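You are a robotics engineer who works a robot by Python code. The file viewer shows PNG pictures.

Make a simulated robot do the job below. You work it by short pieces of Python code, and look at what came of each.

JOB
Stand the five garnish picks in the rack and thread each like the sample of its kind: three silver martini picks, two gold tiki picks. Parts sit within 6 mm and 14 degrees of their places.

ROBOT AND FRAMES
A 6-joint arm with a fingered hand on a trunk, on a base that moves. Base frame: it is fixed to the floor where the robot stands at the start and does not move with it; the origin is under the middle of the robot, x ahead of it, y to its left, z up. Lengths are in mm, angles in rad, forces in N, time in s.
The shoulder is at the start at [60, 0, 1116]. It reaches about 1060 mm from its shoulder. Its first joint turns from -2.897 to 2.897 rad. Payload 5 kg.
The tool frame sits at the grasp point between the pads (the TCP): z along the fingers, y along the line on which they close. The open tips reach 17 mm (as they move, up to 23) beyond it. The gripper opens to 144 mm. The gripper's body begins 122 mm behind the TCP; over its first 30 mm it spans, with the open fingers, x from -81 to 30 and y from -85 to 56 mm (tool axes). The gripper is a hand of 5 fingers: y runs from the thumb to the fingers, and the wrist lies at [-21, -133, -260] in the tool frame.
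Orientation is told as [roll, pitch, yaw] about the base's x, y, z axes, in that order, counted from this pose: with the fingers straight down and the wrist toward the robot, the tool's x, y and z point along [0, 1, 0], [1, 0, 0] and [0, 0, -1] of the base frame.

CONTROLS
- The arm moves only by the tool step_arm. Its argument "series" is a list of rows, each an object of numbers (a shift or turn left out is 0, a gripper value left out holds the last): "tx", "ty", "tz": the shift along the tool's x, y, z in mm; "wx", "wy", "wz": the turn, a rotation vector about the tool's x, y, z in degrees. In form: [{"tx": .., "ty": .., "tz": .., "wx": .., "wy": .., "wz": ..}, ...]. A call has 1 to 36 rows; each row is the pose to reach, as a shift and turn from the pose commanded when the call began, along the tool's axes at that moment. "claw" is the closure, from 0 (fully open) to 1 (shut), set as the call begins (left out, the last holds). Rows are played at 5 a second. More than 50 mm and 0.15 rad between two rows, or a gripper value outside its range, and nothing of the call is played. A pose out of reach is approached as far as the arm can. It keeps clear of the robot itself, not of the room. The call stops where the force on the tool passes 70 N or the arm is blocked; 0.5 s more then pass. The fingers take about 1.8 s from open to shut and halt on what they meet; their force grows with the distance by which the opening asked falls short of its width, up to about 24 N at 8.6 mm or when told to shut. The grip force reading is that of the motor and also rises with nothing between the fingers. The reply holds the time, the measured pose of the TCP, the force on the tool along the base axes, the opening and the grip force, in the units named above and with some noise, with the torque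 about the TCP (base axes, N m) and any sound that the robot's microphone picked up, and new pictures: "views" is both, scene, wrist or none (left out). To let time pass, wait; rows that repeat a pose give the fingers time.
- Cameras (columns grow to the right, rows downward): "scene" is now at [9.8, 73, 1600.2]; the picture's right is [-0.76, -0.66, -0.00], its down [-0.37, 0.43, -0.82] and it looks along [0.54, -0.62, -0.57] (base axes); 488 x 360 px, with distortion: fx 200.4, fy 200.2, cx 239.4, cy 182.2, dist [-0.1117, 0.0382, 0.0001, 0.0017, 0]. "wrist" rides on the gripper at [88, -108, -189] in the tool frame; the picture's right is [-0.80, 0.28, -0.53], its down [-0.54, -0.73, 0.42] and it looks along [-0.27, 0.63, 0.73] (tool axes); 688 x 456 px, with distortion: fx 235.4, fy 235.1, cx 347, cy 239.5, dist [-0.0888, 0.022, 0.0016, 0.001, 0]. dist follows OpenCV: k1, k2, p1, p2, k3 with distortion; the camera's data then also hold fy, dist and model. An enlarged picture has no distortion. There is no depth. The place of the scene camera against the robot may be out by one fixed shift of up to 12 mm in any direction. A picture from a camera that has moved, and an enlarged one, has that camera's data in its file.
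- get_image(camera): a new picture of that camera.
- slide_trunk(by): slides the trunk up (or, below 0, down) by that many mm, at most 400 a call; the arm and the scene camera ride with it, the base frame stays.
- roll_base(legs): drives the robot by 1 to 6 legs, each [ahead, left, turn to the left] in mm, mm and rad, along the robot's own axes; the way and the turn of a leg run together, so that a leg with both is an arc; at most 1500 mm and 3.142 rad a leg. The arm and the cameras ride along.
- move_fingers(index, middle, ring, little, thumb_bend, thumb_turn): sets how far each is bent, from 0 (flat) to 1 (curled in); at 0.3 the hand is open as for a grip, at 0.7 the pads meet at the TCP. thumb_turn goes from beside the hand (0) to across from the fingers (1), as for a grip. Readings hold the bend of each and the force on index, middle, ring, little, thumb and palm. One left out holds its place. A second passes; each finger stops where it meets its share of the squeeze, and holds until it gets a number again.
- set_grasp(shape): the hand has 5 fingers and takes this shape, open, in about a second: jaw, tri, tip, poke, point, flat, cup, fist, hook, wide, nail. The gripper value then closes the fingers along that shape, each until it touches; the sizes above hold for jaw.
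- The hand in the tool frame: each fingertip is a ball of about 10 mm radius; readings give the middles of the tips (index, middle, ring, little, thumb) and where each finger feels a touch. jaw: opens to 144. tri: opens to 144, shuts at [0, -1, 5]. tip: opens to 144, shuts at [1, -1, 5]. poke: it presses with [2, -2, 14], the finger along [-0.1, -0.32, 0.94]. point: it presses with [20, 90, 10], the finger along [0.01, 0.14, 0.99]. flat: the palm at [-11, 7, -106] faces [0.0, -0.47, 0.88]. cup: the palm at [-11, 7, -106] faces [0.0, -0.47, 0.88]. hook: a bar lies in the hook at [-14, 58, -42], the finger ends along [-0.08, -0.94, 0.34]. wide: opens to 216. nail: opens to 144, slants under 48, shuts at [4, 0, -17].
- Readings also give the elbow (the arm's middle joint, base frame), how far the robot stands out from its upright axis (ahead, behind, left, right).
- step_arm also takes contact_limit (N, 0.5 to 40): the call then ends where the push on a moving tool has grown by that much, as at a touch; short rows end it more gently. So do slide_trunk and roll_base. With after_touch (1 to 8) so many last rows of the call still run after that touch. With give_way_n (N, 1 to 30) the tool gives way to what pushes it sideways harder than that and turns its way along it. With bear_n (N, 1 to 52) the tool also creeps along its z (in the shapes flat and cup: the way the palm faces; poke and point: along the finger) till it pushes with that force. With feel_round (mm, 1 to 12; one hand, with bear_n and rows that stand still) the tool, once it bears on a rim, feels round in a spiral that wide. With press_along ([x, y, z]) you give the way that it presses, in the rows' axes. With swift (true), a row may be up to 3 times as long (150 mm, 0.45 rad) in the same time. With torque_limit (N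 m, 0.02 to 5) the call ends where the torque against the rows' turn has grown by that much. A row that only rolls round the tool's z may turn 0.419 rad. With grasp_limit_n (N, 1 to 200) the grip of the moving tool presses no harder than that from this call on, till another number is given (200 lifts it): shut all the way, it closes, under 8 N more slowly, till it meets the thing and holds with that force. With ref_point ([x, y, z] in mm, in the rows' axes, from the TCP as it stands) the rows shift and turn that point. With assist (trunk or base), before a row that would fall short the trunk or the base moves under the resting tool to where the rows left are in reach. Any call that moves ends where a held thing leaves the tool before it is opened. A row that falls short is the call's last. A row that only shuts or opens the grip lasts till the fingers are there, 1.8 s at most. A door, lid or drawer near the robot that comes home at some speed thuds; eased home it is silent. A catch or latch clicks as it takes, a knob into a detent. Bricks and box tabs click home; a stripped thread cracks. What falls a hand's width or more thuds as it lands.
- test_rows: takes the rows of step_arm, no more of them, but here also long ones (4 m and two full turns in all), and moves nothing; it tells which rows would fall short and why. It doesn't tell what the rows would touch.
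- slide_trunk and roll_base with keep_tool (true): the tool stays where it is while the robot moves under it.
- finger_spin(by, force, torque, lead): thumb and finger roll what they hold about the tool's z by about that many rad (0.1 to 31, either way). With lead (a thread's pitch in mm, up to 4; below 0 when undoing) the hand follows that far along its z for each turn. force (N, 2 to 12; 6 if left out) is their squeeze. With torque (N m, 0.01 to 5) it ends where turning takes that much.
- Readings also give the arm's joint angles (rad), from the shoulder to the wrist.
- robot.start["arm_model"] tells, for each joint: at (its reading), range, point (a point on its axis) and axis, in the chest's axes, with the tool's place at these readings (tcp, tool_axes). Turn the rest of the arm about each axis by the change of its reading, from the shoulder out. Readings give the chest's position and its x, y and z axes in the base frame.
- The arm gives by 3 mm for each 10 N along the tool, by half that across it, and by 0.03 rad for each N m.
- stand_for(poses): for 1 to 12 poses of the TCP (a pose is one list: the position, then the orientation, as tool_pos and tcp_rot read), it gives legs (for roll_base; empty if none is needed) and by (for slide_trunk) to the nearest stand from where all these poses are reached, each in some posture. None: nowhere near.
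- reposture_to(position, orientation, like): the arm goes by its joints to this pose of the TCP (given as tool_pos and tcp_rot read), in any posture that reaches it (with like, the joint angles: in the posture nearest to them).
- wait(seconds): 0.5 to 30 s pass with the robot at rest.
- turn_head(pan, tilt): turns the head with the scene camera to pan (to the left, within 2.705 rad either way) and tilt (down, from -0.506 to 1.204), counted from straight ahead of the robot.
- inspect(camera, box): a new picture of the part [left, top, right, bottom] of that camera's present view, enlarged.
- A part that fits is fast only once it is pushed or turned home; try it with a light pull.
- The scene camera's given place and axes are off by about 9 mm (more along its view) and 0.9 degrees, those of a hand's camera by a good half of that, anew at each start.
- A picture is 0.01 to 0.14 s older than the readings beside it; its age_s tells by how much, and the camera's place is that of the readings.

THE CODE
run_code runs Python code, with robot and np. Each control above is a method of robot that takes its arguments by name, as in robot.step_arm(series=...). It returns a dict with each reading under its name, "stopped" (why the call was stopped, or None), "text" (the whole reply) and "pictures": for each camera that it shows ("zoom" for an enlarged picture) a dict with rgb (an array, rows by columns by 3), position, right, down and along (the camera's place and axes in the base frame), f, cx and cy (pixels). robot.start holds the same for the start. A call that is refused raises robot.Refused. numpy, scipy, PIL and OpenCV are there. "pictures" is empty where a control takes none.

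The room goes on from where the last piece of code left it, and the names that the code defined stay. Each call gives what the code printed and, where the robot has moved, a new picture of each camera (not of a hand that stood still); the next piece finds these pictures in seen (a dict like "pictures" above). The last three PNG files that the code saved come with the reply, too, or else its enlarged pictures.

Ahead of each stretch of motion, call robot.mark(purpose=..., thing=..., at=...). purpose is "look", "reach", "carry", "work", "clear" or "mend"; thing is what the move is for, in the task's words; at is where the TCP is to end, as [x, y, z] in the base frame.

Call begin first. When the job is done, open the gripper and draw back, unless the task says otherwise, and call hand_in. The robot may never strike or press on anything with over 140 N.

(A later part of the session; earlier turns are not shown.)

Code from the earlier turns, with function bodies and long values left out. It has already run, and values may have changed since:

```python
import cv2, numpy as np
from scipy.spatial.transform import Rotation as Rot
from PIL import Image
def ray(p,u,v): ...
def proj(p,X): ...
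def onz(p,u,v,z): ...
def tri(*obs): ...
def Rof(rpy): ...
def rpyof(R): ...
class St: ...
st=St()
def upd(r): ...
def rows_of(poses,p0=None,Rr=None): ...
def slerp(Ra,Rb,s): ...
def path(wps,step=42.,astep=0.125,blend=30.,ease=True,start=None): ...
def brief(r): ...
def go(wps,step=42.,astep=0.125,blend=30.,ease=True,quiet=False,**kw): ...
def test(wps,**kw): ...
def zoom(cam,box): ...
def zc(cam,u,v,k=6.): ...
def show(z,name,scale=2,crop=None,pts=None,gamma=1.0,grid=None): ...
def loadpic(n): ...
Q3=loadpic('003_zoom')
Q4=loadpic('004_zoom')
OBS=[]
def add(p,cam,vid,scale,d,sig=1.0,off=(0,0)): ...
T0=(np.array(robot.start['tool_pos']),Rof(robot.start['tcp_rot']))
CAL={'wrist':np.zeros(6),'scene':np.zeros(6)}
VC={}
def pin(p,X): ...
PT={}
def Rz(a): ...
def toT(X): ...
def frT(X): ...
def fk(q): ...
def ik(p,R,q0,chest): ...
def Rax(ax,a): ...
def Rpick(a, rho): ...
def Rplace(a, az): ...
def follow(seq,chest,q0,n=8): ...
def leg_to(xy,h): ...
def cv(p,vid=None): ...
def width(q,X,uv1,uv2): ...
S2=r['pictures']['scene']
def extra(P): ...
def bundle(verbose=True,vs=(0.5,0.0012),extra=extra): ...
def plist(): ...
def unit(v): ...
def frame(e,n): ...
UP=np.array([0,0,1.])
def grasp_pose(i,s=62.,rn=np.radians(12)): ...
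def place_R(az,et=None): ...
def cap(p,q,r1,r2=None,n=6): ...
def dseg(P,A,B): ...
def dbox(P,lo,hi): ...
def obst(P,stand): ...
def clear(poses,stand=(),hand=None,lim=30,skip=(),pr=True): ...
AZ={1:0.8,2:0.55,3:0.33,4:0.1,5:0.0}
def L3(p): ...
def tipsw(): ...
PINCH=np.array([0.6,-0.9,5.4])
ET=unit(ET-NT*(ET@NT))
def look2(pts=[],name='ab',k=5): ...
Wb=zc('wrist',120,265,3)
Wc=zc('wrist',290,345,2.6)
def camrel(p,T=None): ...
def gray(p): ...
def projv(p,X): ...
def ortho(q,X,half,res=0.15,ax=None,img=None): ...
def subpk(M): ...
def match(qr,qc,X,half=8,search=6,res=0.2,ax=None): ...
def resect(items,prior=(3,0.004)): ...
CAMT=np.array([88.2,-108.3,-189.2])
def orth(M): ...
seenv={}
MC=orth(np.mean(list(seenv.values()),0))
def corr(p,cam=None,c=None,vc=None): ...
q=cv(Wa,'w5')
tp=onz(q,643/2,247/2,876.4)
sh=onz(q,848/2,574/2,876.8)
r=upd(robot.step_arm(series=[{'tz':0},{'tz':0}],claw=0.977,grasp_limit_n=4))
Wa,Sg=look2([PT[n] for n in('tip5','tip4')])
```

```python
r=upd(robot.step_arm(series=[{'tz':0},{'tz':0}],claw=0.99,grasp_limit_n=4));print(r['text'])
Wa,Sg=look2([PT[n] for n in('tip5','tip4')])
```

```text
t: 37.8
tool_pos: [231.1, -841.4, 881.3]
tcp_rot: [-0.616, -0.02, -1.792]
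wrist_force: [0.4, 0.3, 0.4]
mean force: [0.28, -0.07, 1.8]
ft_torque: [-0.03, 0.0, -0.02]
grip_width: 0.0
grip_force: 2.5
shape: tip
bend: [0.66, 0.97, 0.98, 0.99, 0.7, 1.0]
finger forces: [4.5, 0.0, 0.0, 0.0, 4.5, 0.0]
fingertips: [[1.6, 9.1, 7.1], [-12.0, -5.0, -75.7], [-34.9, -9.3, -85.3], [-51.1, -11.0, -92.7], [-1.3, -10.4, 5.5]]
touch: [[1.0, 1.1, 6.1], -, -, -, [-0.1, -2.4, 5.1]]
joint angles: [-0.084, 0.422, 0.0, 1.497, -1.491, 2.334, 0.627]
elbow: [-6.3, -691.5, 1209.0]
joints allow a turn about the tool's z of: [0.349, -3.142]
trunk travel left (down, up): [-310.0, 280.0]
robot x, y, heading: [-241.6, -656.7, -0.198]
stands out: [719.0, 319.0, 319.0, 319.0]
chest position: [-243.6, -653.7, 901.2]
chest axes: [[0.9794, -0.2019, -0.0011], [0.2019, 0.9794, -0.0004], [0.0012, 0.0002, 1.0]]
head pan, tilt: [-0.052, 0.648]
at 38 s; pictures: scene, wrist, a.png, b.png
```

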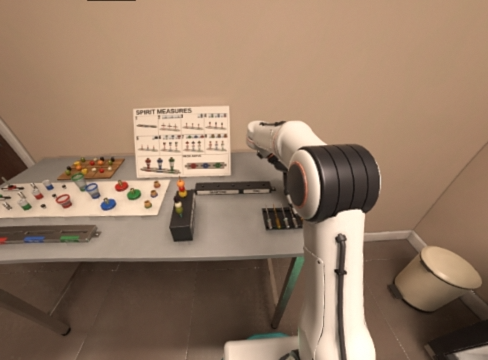

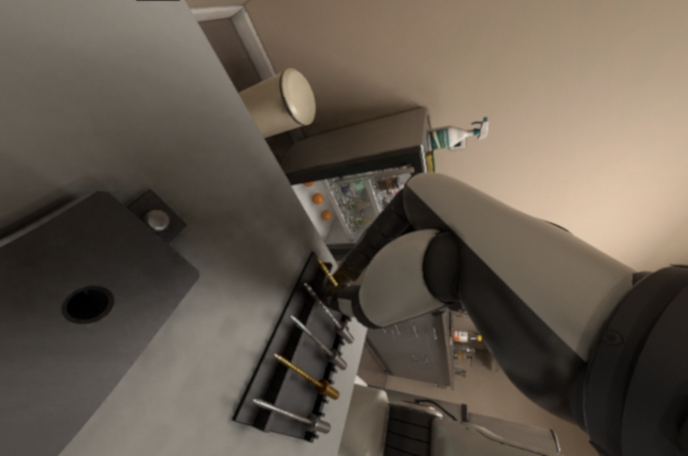

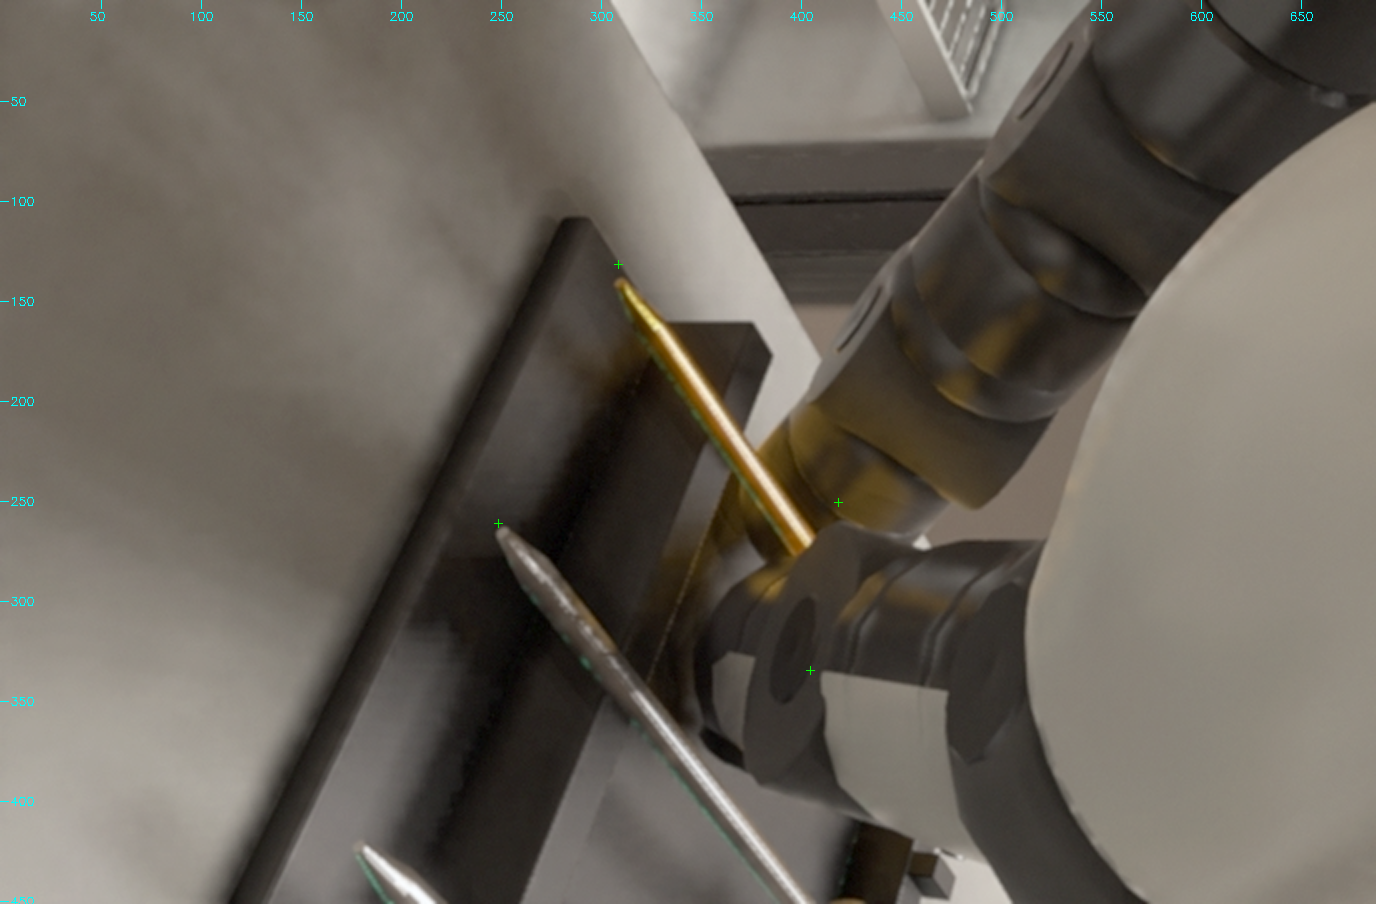

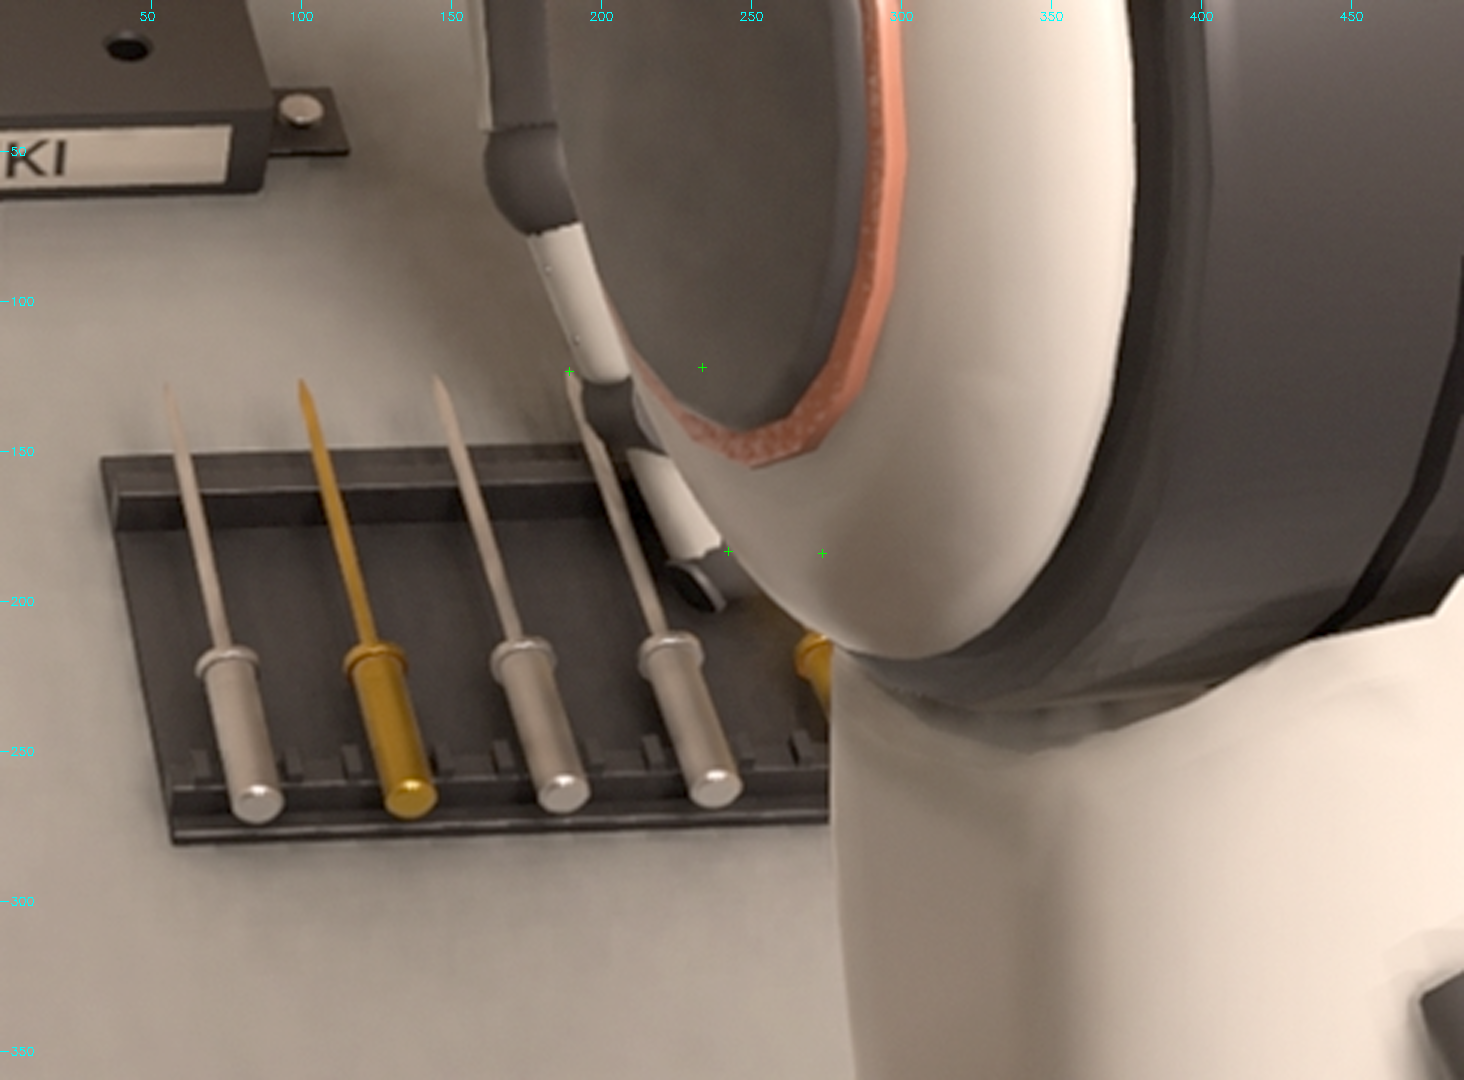

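```python
def tool_cam(p):
    """the wrist zoom p as a camera in the tool frame"""
    c=CAL['wrist'];M=MC@Rot.from_rotvec(c[3:6]).as_matrix();q=dict(p);q.update(position=CAMT+MC@c[:3],right=M[:,0],down=M[:,1],along=M[:,2]);return q
def touch():
    t=[l for l in st.r['text'].split('\n') if l.startswith('touch')]
    return t[0] if t else None
q=cv(Wa);tp=onz(q,620/2,281/2,876.4);tt=st.R.T@(tp-st.p);pc=np.array([0.45,-0.65,5.6])
print(toT(tp),tt,np.linalg.norm(tt-pc),unit(tt-pc),ET)
R2=place_R(AZ[5]);p2=PT['h5']+[0,0,41]-R2@PINCH
robot.mark(purpose='carry',thing='gold tiki pick',at=L3(p2))
r=go([(st.p+[0,0,22],st.R)],step=12);print(r['fingertips'],touch())
Wa,Sg=look2([st.p+st.R@tt])
```

```text
[ 445.43 -775.81  876.4 ] [ 41.88  -1.81 -23.69] 50.75096668145324 [ 0.82 -0.02 -0.58] [ 0.82  0.   -0.57]
t 38.9 pos [233.1, -843.0, 901.2] rot [-0.615, -0.02, -1.79] F [0.5, -0.5, 0.3] w 0.0 gf 2.8 ff [4.2, 0.1, 0.0, 0.0, 4.3, 0.0] stopped None
[[2.5, 7.6, 7.3], [-12.1, -4.6, -75.9], [-35.2, -9.1, -86.1], [-50.9, -9.8, -93.6], [-1.3, -10.4, 5.5]] touch: [[1.2, 0.7, 6.1], -, -, -, [-0.1, -2.3, 6.0]]
at 39 s; pictures: scene, wrist, a.png, b.png
```

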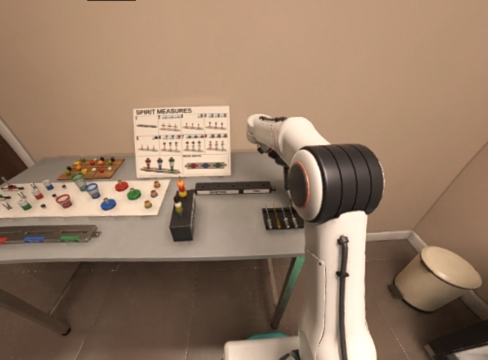

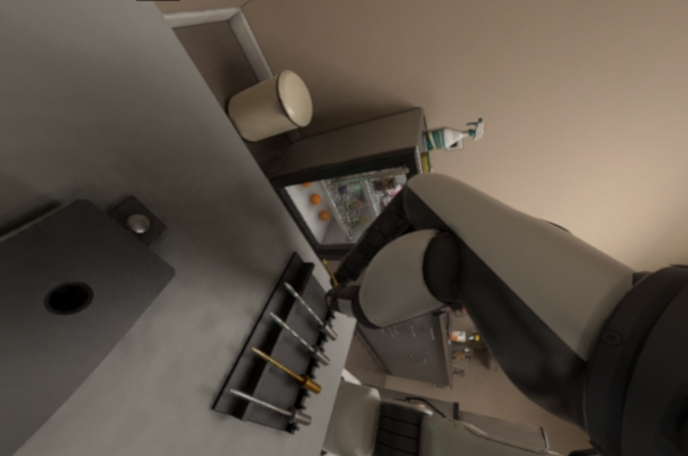

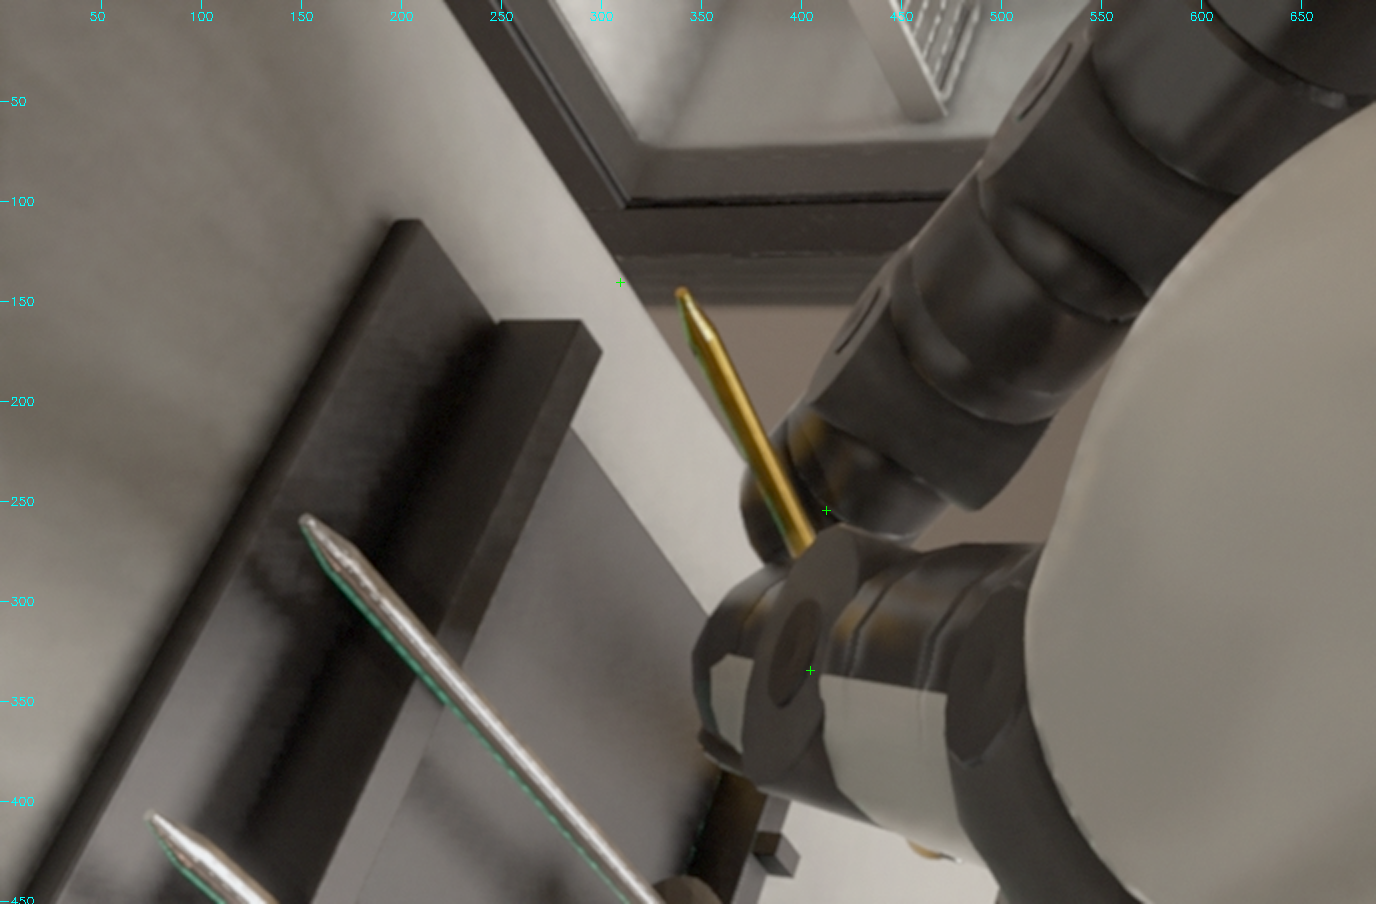

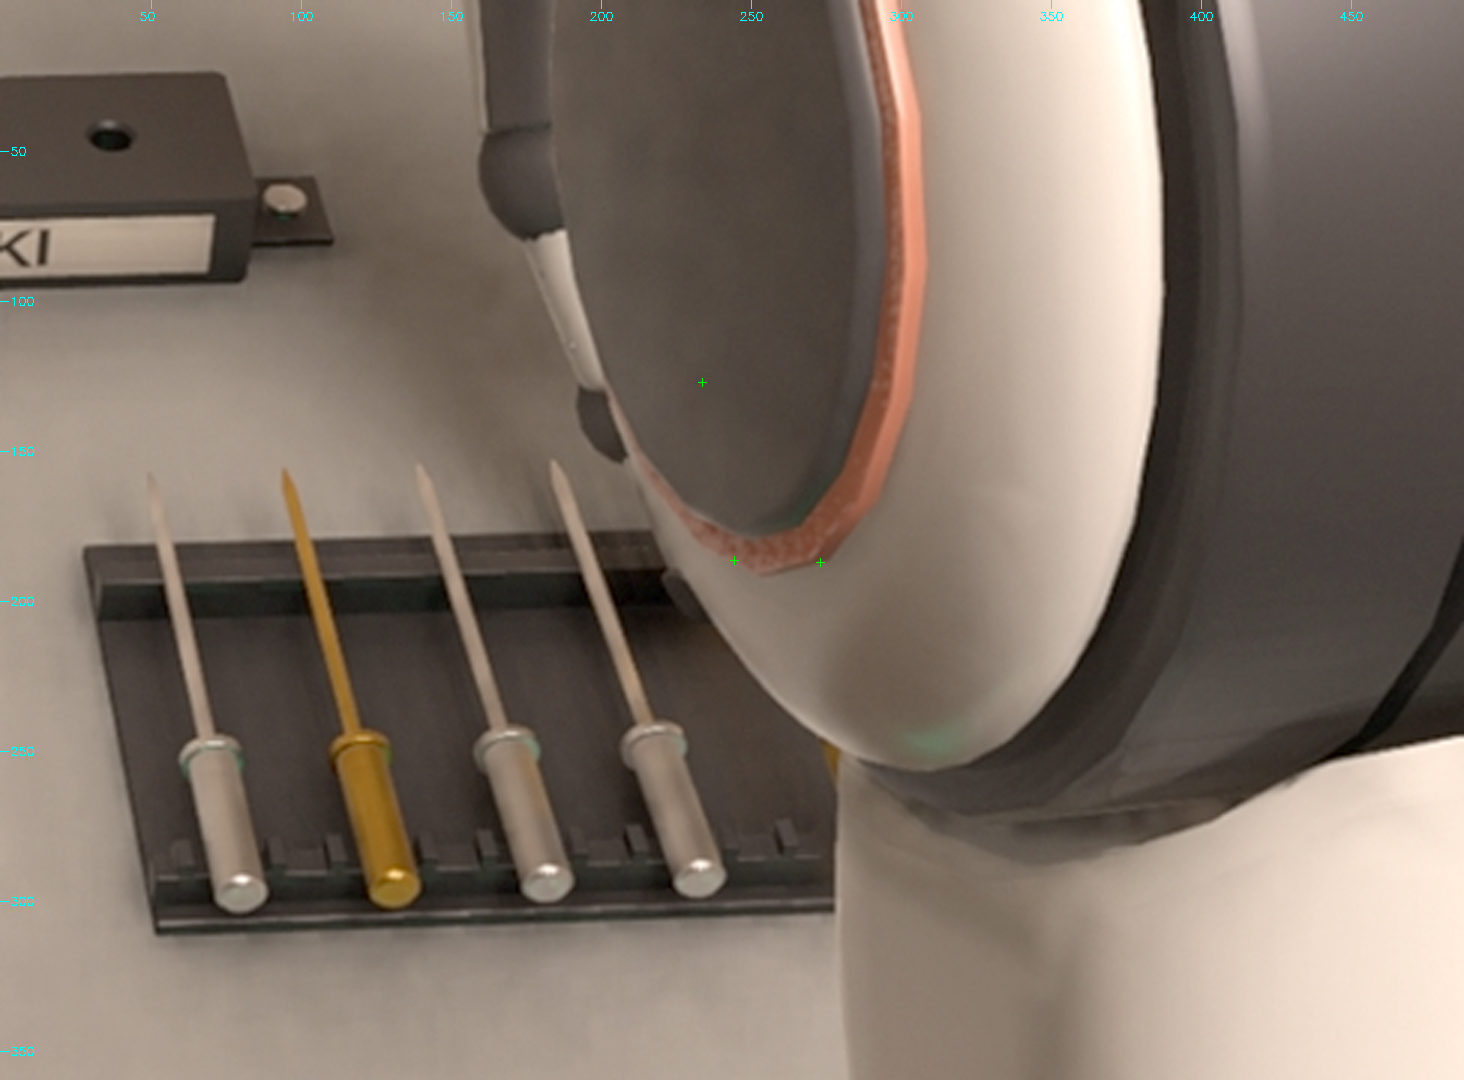

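```python
def pick_dir(Z,U,V,pc,L):
    q=tool_cam(Z);o,d=ray(q,(U+.5)/2-.5,(V+.5)/2-.5);b=d@(o-pc);c=(o-pc)@(o-pc)-L*L;t=-b-np.sqrt(b*b-c)
    e=unit(o+t*d-pc);return e
pc=np.array([0.5,-0.75,5.9])
e=pick_dir(Wa,681,289,pc,50.75);print(e,np.degrees(np.arctan2(-e[2],e[0])),np.degrees(np.arcsin(e[1])))
Wb=zc('wrist',325,275,5);show(Wb,'a',2,grid=50,gamma=0.7,pts=[pin(tool_cam(Wb),pc+e*s) for s in (50.75,25,0,-29,-61)])
def carry_path(h,et,pc,Lend,gap=12):
    R2=place_R(AZ[h],et);p2=PT[f'h{h}']+[0,0,Lend+gap]-R2@pc
    pm=0.62*st.p+0.38*p2;pm[2]=max(p2[2]+8,st.p[2]+45)
    return [(pm,slerp(st.R,R2,0.3)),(p2+[0,0,6],slerp(st.R,R2,0.92)),(p2,R2)]
wps=carry_path(5,e,pc,61.2)
ps=path(wps,step=30,astep=0.11,blend=40)
PK={'pick':np.array(cap(pc-e*57,pc-e*29,6)+cap(pc-e*29,pc+e*50,2))}
clear(ps,[],lim=40);clear(ps,[],hand=PK,lim=40);print([round((p+R@(pc-e*61))[2]) for p,R in ps])
print(len(ps),robot.test_rows(series=rows_of(ps))['text'])
```

```text
[ 0.73 -0.03 -0.68] 42.69204878209163 -1.4551025638922428
   clear {'table': (35, 'index')}
   clear {'table': (29, 'pick'), 'rack': (12, 'pick')}
[893, 903, 913, 920, 922, 921, 918, 914, 911, 908, 905, 903, 902, 898, 897]
15 every row is in reach
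fingertips at the last pose, as now bent (base frame): [[402.0, -778.0, 959.0], [338.0, -748.0, 1005.0], [317.0, -737.0, 995.0], [301.0, -731.0, 989.0], [404.0, -759.0, 959.0]]
at 39 s; pictures: scene, wrist, a.png
```

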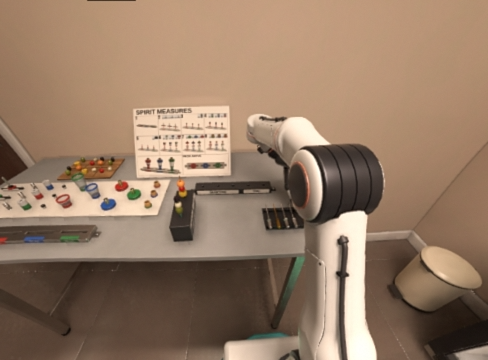

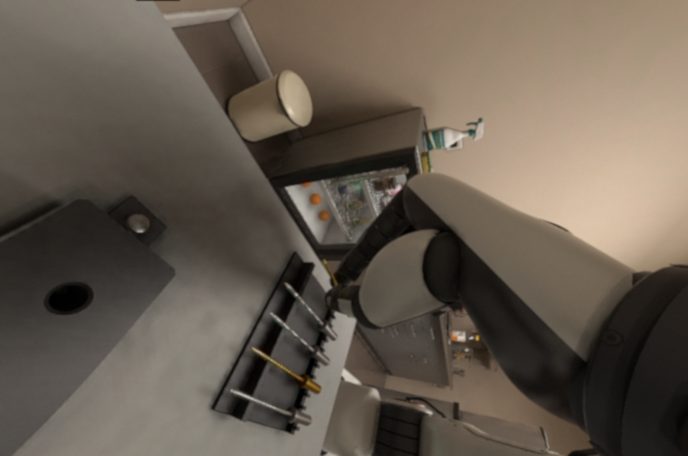

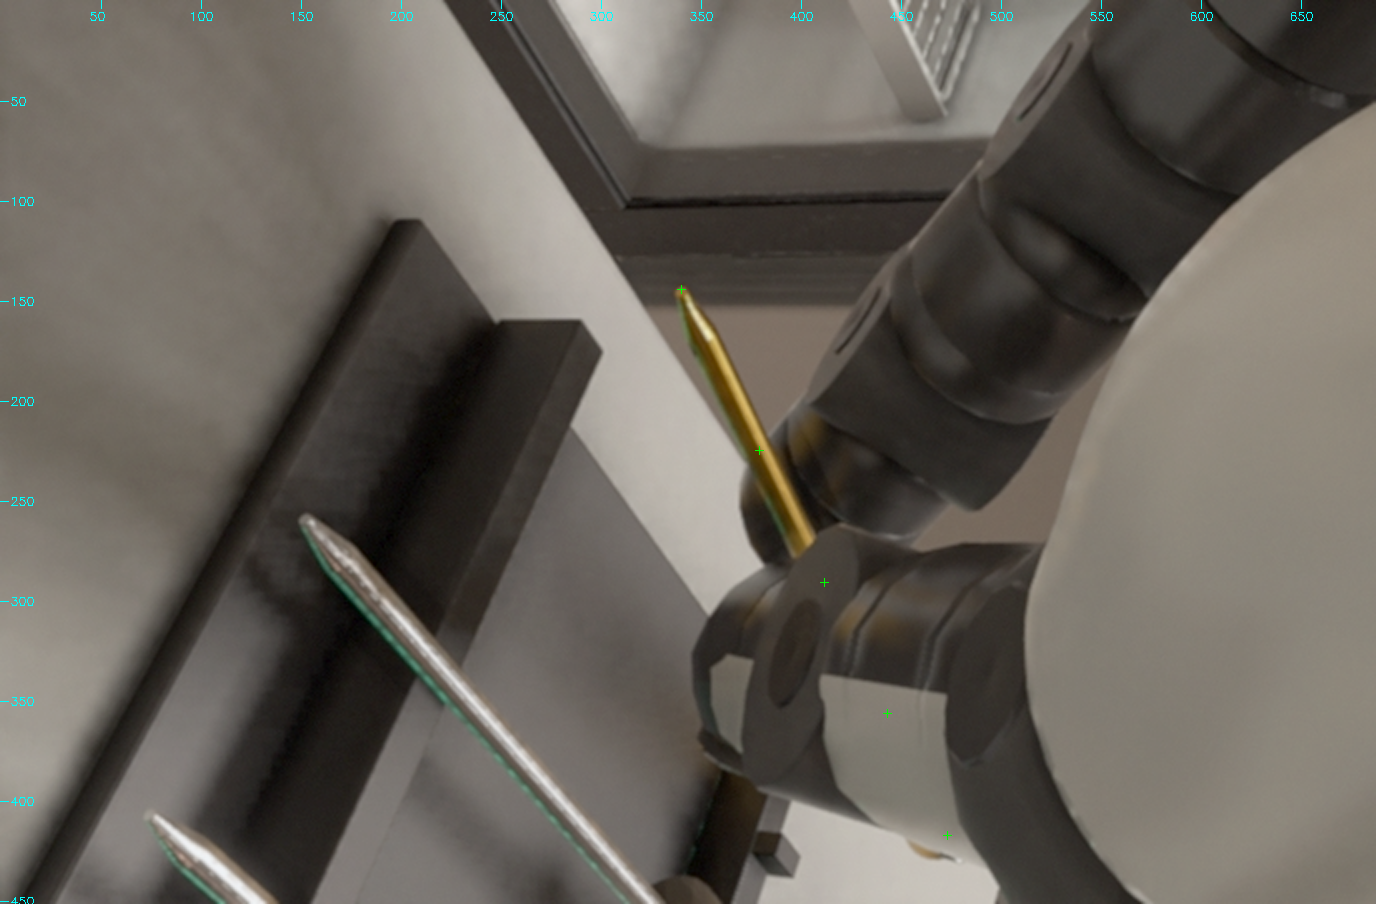

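```python
r=upd(robot.step_arm(series=rows_of(ps)));brief(r);print(r['fingertips'],touch(),r['joint angles'])
def look3(h,k=4.5):
    Wa=zc('wrist',338,292,k);q=cv(Wa)
    pts=[pin(tool_cam(Wa),pc+e*s) for s in (Ltip,0,Ltip-80,Ltip-112)]+[pin(q,PT[n]) for n in ('h1','h2','h3','h4','h5','scrR','scrL')]
    show(Wa,'a',2,grid=50,gamma=0.6,pts=pts)
    u,v=proj(corr(S2,'scene'),PT[f'h{h}']+[0,0,45]);Sg=zc('scene',u,v,6);q=cv(Sg,'s2')
    show(Sg,'b',3,grid=50,gamma=0.7,pts=[pin(q,st.p+st.R@(pc+e*s)) for s in (Ltip,0,Ltip-80,Ltip-112)]+[pin(q,PT[f'h{i}']) for i in range(1,6)]);return Wa,Sg
Ltip=50.75
Wa,Sg=look3(5)
```

```text
t 42.3 pos [397.9, -769.4, 961.9] rot [0.826, 0.026, -1.847] F [-0.6, 0.6, 0.0] w 0.0 gf 2.9 ff [6.7, 0.0, 0.1, 0.1, 6.7, 0.1] stopped None
[[2.0, 5.4, 6.2], [-12.1, -4.6, -75.9], [-36.8, -9.1, -87.2], [-52.2, -10.1, -94.6], [-0.6, -12.7, 6.0]] touch: [[1.2, -1.5, 5.2], -, -, -, [1.2, -4.0, 6.6]] [-0.389, -0.01, 0.0, 1.993, -1.454, 1.283, 2.496]
at 42 s; pictures: scene, wrist, a.png, b.png
```

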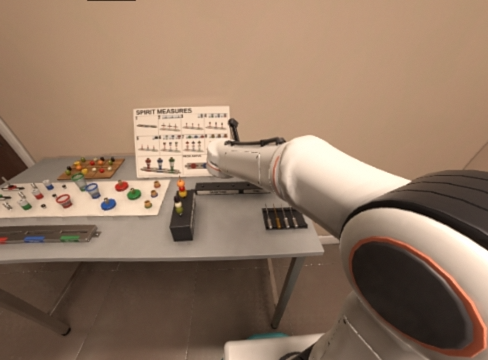

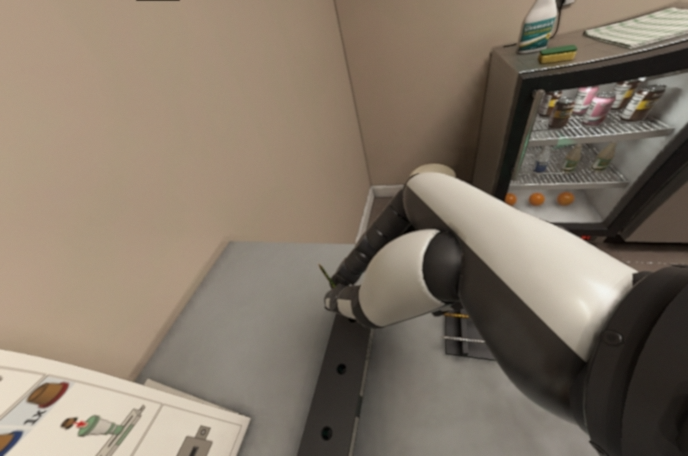

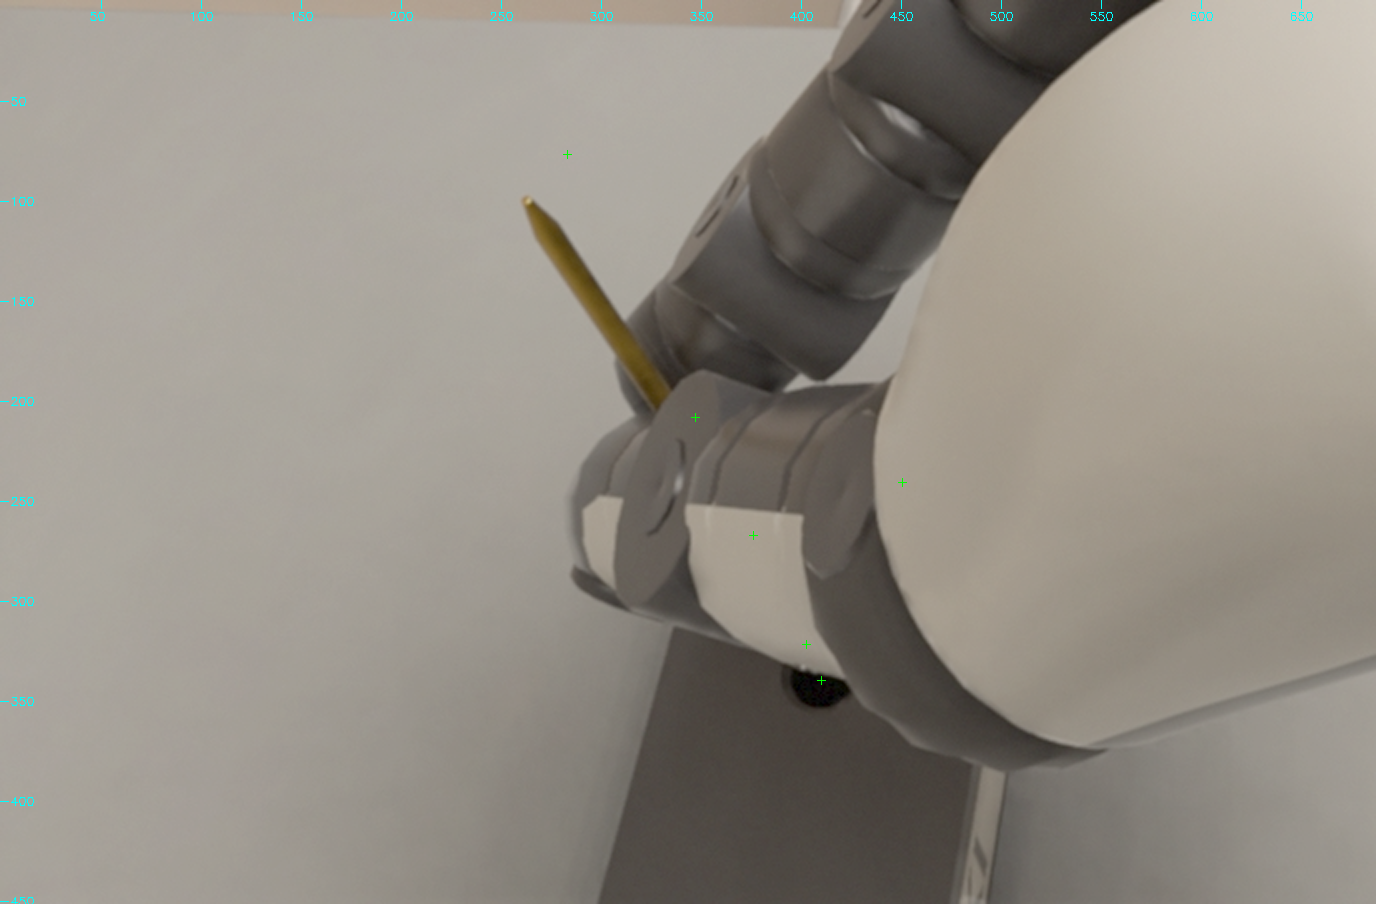

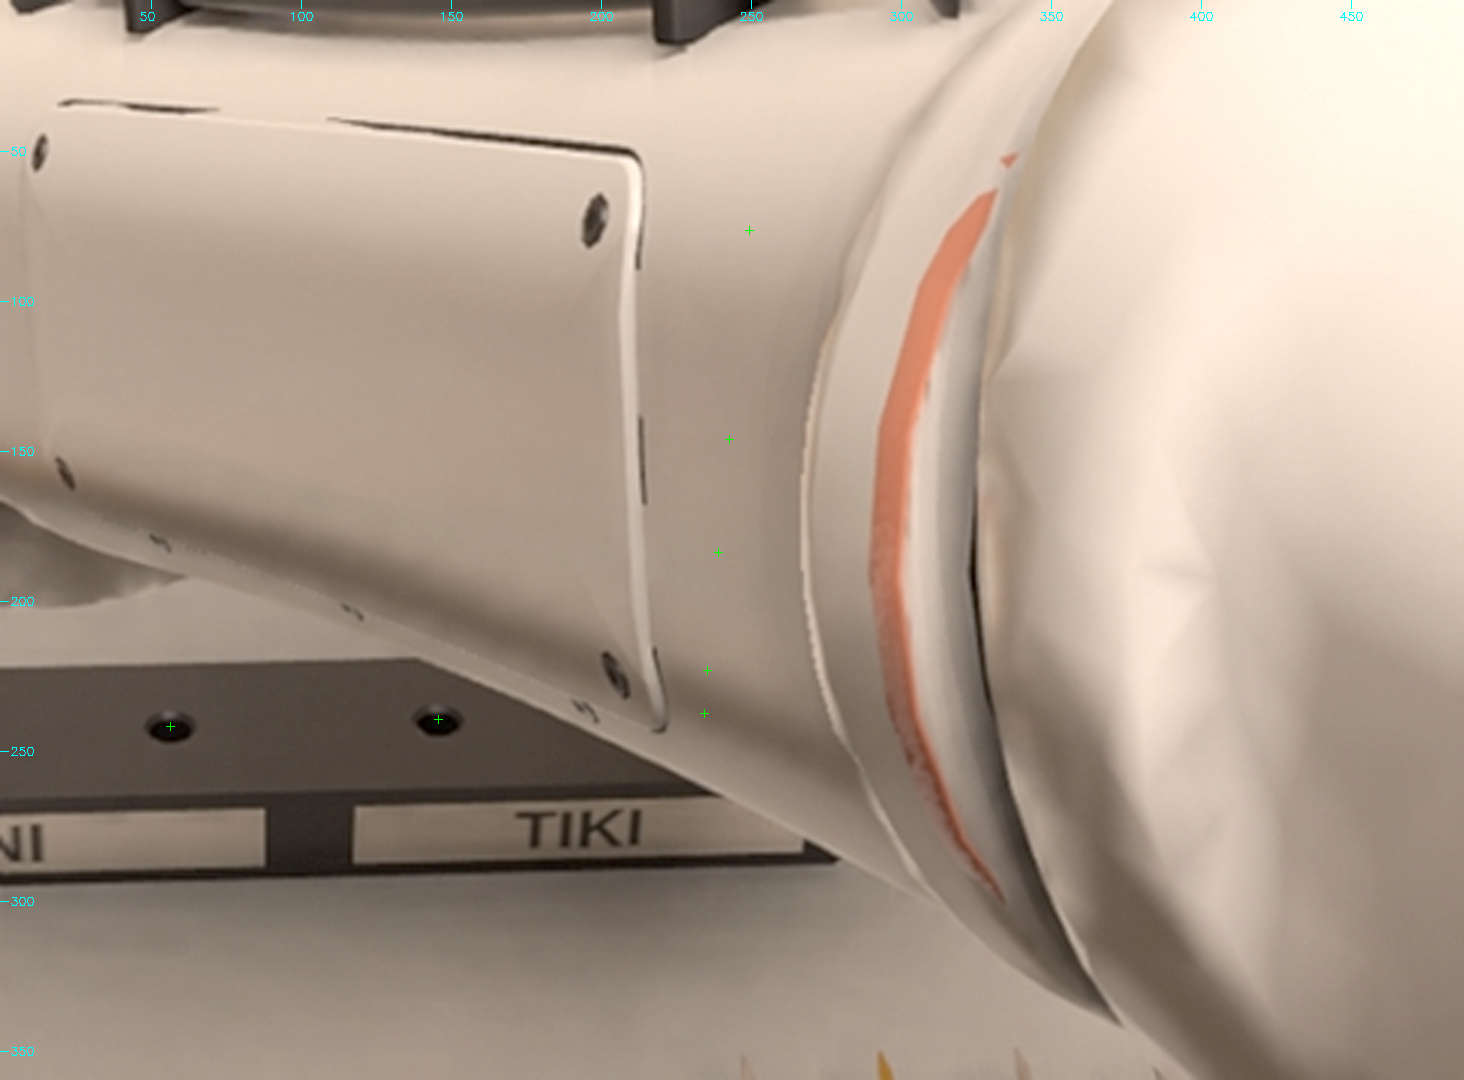

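```python
Wn=zc('wrist',325,275,5)
def tmatch(A,B,box,s=40):
    x0,y0,x1,y1=box;T=gray(A)[y0:y1,x0:x1];I=gray(B)[max(y0-s,0):y1+s,max(x0-s,0):x1+s]
    def gm(x): 
        x=cv2.GaussianBlur(np.sqrt(x+5),(0,0),1);return np.hypot(cv2.Sobel(x,cv2.CV_32F,1,0),cv2.Sobel(x,cv2.CV_32F,0,1))
    x,y,m=subpk(cv2.matchTemplate(gm(I),gm(T),cv2.TM_CCOEFF_NORMED));return np.array([x+max(x0-s,0)-x0,y+max(y0-s,0)-y0]),m
print('thumb distal',tmatch(Wb,Wn,(350,315,385,385)),'thumb disc',tmatch(Wb,Wn,(380,285,420,365)),'index',tmatch(Wb,Wn,(400,190,480,255)),'palm',tmatch(Wb,Wn,(600,40,680,120)))
im=np.hstack([show(Wb,None,3,crop=(290,110,520,450),gamma=0.6,grid=20),show(Wn,None,3,crop=(290,110,520,450),gamma=0.6,grid=20)]);Image.fromarray(im).save('a.png')
Wh=zc('wrist',338,385,3.2);show(Wh,'b',2,grid=50,gamma=0.6,pts=[pin(cv(Wh),PT[n]) for n in ('h3','h4','h5')])
```

```text
thumb distal (array([-5.29,  8.28], dtype=float32), 0.778462827205658) thumb disc (array([-3.23,  2.37], dtype=float32), 0.7618379592895508) index (array([-6.66, 15.42], dtype=float32), 0.5139380693435669) palm (array([-1.1 , -1.09], dtype=float32), 0.9643363952636719)
at 42 s; pictures: a.png, b.png
```

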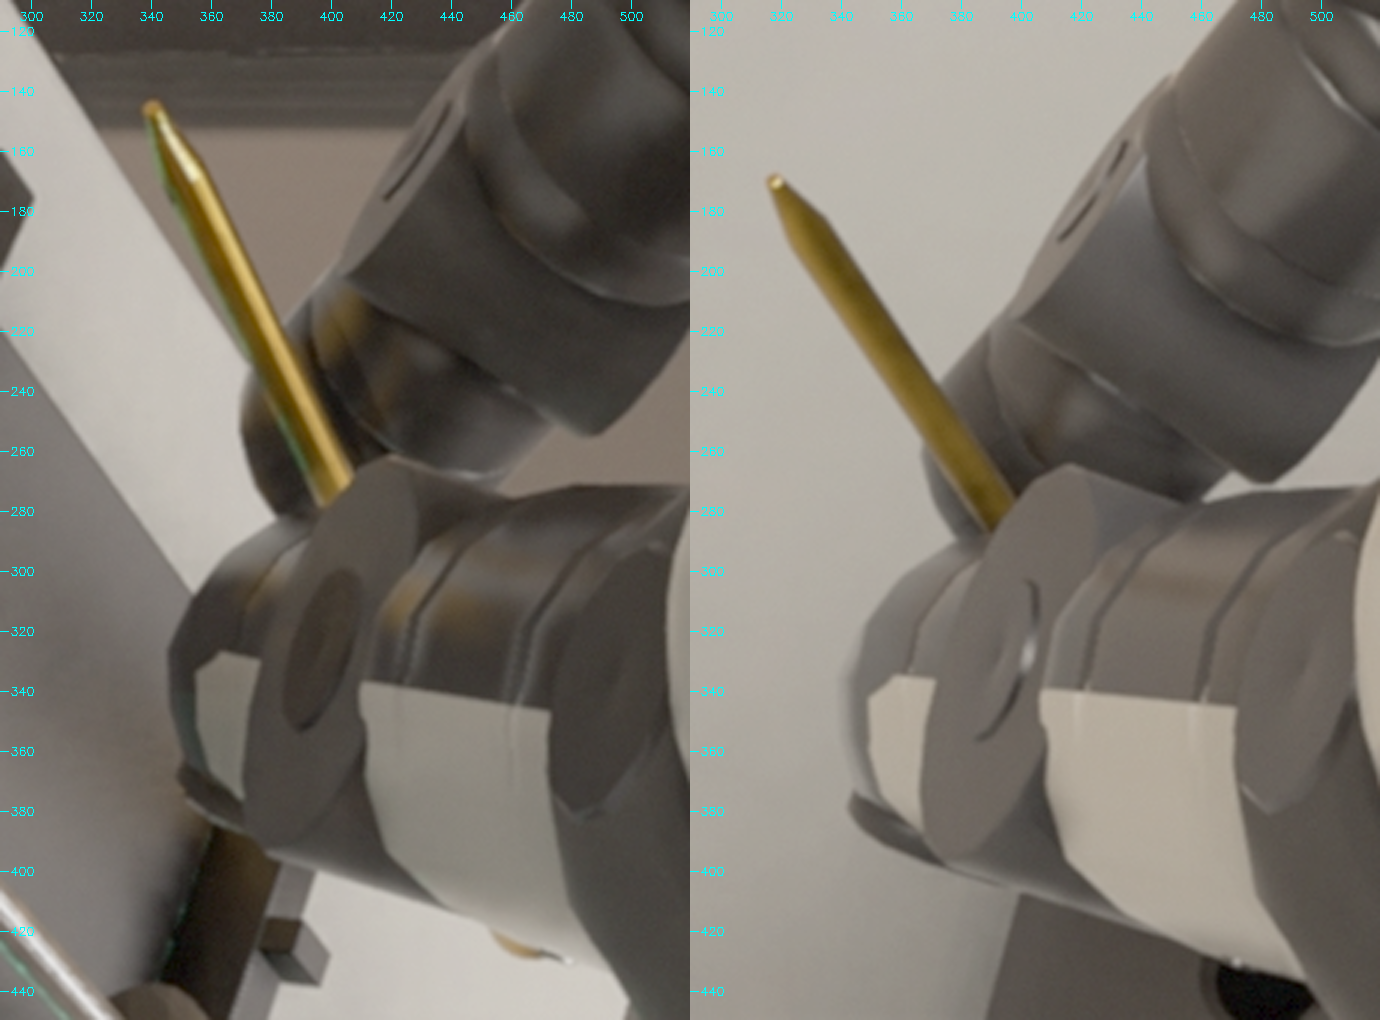

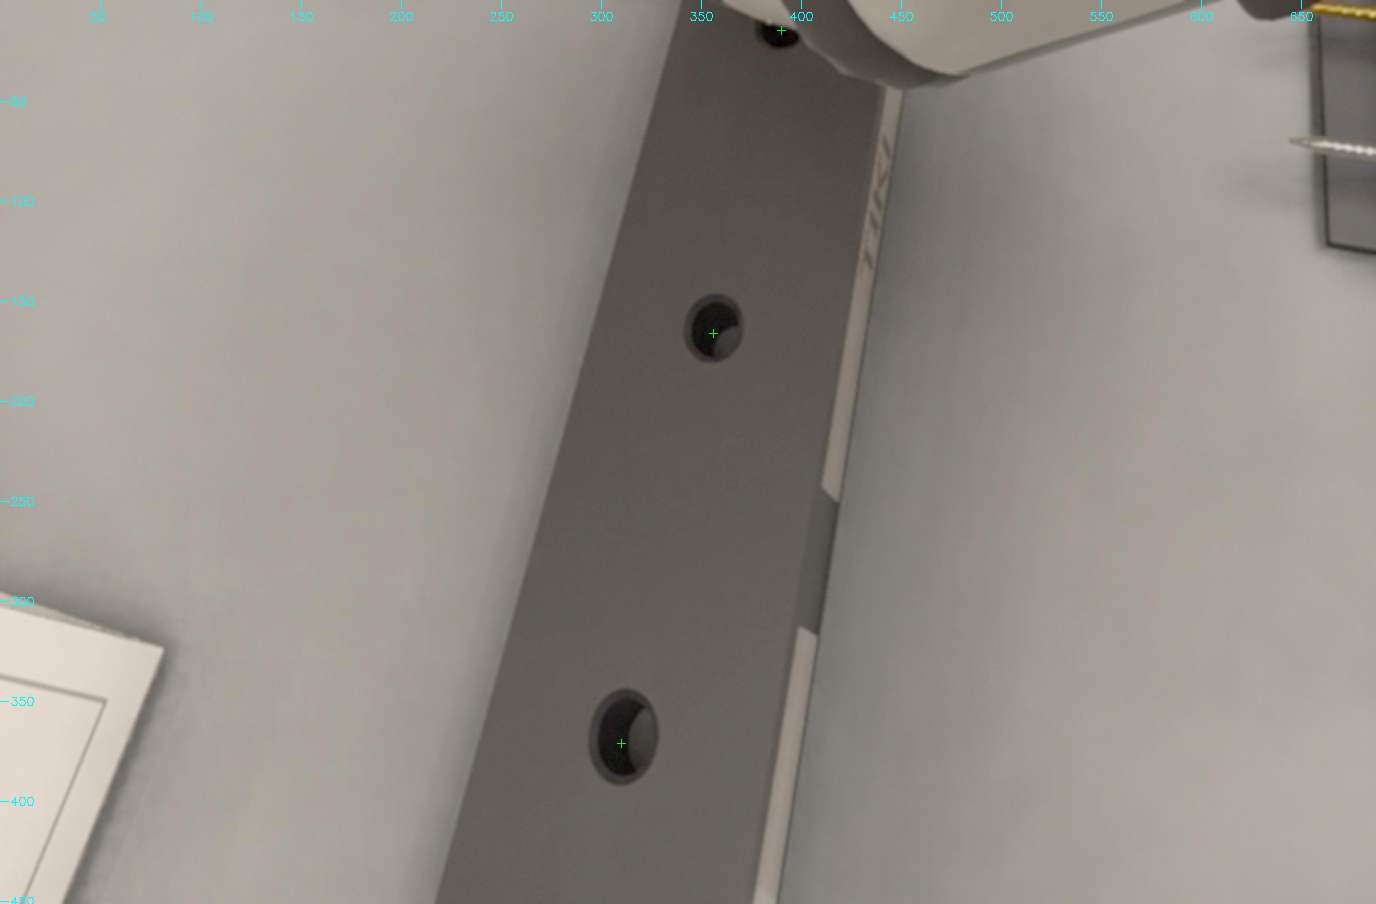

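```python
import re
def pinch_read():
    ft=np.array(st.r['fingertips']);m=(ft[0]+ft[4])/2
    t=[np.array(eval(x)) for x in re.findall(r'\[[-\d., ]+\]',touch() or '')]
    return (m+np.mean(t,0))/2 if len(t)==2 else m
def onray(q,uv,X):
    o,d=ray(q,*uv);return o+d*(d@(X-o))
q=tool_cam(Wn);print('read',pinch_read(),pin(q,pinch_read()))
pc=onray(q,(406,302),pinch_read());print(pc)
for L in (49.75,50.75,51.75):
    e=pick_dir(Wn,318*2+.5,170*2+.5,pc,L);ft=np.array(st.r['fingertips']);n=unit(ft[0]-ft[4])
    print(L,e,np.degrees(np.arctan2(-e[2],e[0])),np.degrees(np.arcsin(e[1])),'e.n',np.degrees(e@n),'end-hole',toT(st.p+st.R@(pc-e*(112-L))-PT['h5']),'tilt',toT(st.R@e))
x,err=resect([(Wh,PT['h4'],714/2,328/2),(Wh,PT['h3'],623/2,737/2),(Wh,PT['cBR'],163/2,648/2)],prior=(1,0.002));print(toT(x[:3]),np.degrees(x[3:]),err)
```

```text
read [ 0.95 -3.2   6.  ] [405.99 299.83]
[ 0.73 -3.57  6.11]
49.75 [ 0.76 -0.08 -0.64] 39.920223687844434 -4.331140088102438 e.n 1.5460410760861316 end-hole [-3.33  0.39 11.89] tilt [0.05 0.05 1.  ]
50.75 [ 0.76 -0.09 -0.65] 40.66167423746745 -5.013907695173513 e.n 0.792755365961722 end-hole [-2.54 -0.35 12.89] tilt [0.04 0.06 1.  ]
51.75 [ 0.75 -0.1  -0.66] 41.36540377966016 -5.659855726304841 e.n 0.07901324681788548 end-hole [-1.81 -1.02 13.91] tilt [0.03 0.07 1.  ]
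[-0.23  0.52  0.51] [ 0.05 -0.07  0.02] [ 0.08  0.08  0.06 -0.1  -0.18  0.01]
at 42 s; pictures: none, as the robot has not moved
```

```python
def tips_test(row):
    t=robot.test_rows(series=[row])['text'];m=re.search(r'base frame\): (\[\[.*\]\])',t)
    return np.array(eval(m.group(1))) if m else None
def commanded(n=6):
    ft=np.array(st.r['fingertips']);A=[];B=[]
    rng=np.random.default_rng(0)
    for d in [(0,0,0),(150.3,0,0),(0,150.5,0),(0,0,-150.7),(-100.2,-100.4,0),(60.6,-120.1,-90.8)][:n]:
        d=np.array(d,float);w=tips_test(dict(tx=float(d[0]),ty=float(d[1]),tz=float(d[2])))
        if w is not None: A+=list(ft+d);B+=list(w)
    A=np.array(A);B=np.array(B);ca,cb=A.mean(0),B.mean(0)
    R=orth((B-cb).T@(A-ca));p=cb-R@ca
    return p,R,np.abs(A@R.T+p-B).max(),len(A)
import time;t0=time.time()
pcmd,Rcmd,er,n=commanded();print(pcmd,st.p,toT(pcmd-st.p),np.degrees(Rot.from_matrix(Rcmd@st.R.T).as_rotvec()),er,n,ps[-1][0],time.time()-t0)
```

```text
[ 397.99 -768.94  962.67] [ 397.9 -769.4  961.9] [-0.    0.47  0.77] [ 0.11  0.01 -0.25] 0.9366463878723721 30 [ 398.44 -769.97  961.22] 1.0670993328094482
at 42 s; pictures: scene, wrist
```

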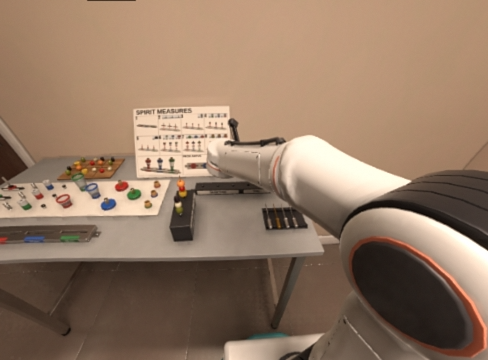

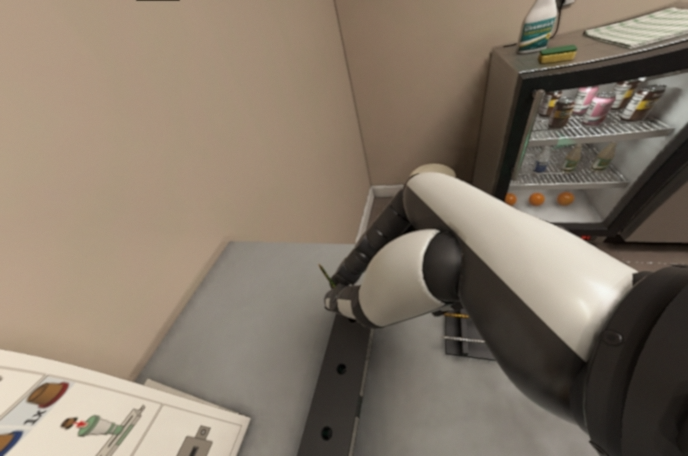

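```python
st.pc,st.Rc=pcmd,Rcmd
def sync(): st.pc,st.Rc,_,_=commanded()
def run(ps,quiet=False,**kw):
    r=upd(robot.step_arm(series=rows_of(ps,st.pc,st.Rc),**kw))
    if r['stopped'] or 'out of reach' in r['text'] or 'cut short' in r['text']: print(r['text']);sync()
    else: st.pc,st.Rc=np.array(ps[-1][0],float),ps[-1][1]
    if not quiet: brief(r);print('   err',toT(st.p-st.pc),np.degrees(Rot.from_matrix(st.R@st.Rc.T).as_rotvec()),touch())
    return r
def mk(wps,step=42.,astep=0.125,blend=30.,ease=True): return path(wps,step,astep,blend,ease,start=(st.pc,st.Rc))
def go(wps,step=42.,astep=0.125,blend=30.,ease=True,quiet=False,**kw): return run(mk(wps,step,astep,blend,ease),quiet,**kw)
def plumb(R,e):
    v=R@e;ax=np.cross(v,UP);return Rot.from_rotvec(ax/np.linalg.norm(ax)*np.arcsin(np.linalg.norm(ax))).as_matrix()@R
Ltip=51.0;e=pick_dir(Wn,318*2+.5,170*2+.5,pc,Ltip)
Rv=plumb(st.R,e);hole=PT['h5']-x[:3]*0.7
pv=hole+[0,0,3]-Rv@(pc-e*(112-Ltip))
r=go([(pv,Rv)],step=6,astep=0.04);print(r['fingertips'])
Wn2=zc('wrist',325,275,5)
print('thumb distal',tmatch(Wn,Wn2,(345,325,380,392)),'index',tmatch(Wn,Wn2,(394,205,474,268)),'tip',tmatch(Wn,Wn2,(305,158,345,200)))
Wa,Sg=look3(5)
```

```text
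t 43.5 pos [397.0, -775.1, 950.9] rot [0.854, 0.087, -1.849] F [0.1, 0.1, -0.3] w 0.0 gf 2.6 ff [6.7, 0.0, 0.0, 0.0, 6.7, 0.0] stopped None
   err [ 0.1  -1.94 -0.25] [-0.12  0.27 -0.2 ] touch: [[1.5, -2.5, 5.3], -, -, -, [1.0, -3.3, 6.6]]
[[2.0, 5.4, 6.2], [-12.1, -4.6, -75.9], [-36.8, -9.1, -87.2], [-52.2, -10.1, -94.6], [-0.6, -12.7, 6.0]]
thumb distal (array([ 0.09, -0.1 ], dtype=float32), 0.978848934173584) index (array([ 0.02, -0.1 ], dtype=float32), 0.8890274167060852) tip (array([-2.08,  0.26], dtype=float32), 0.9788941144943237)
at 44 s; pictures: scene, wrist, a.png, b.png
```

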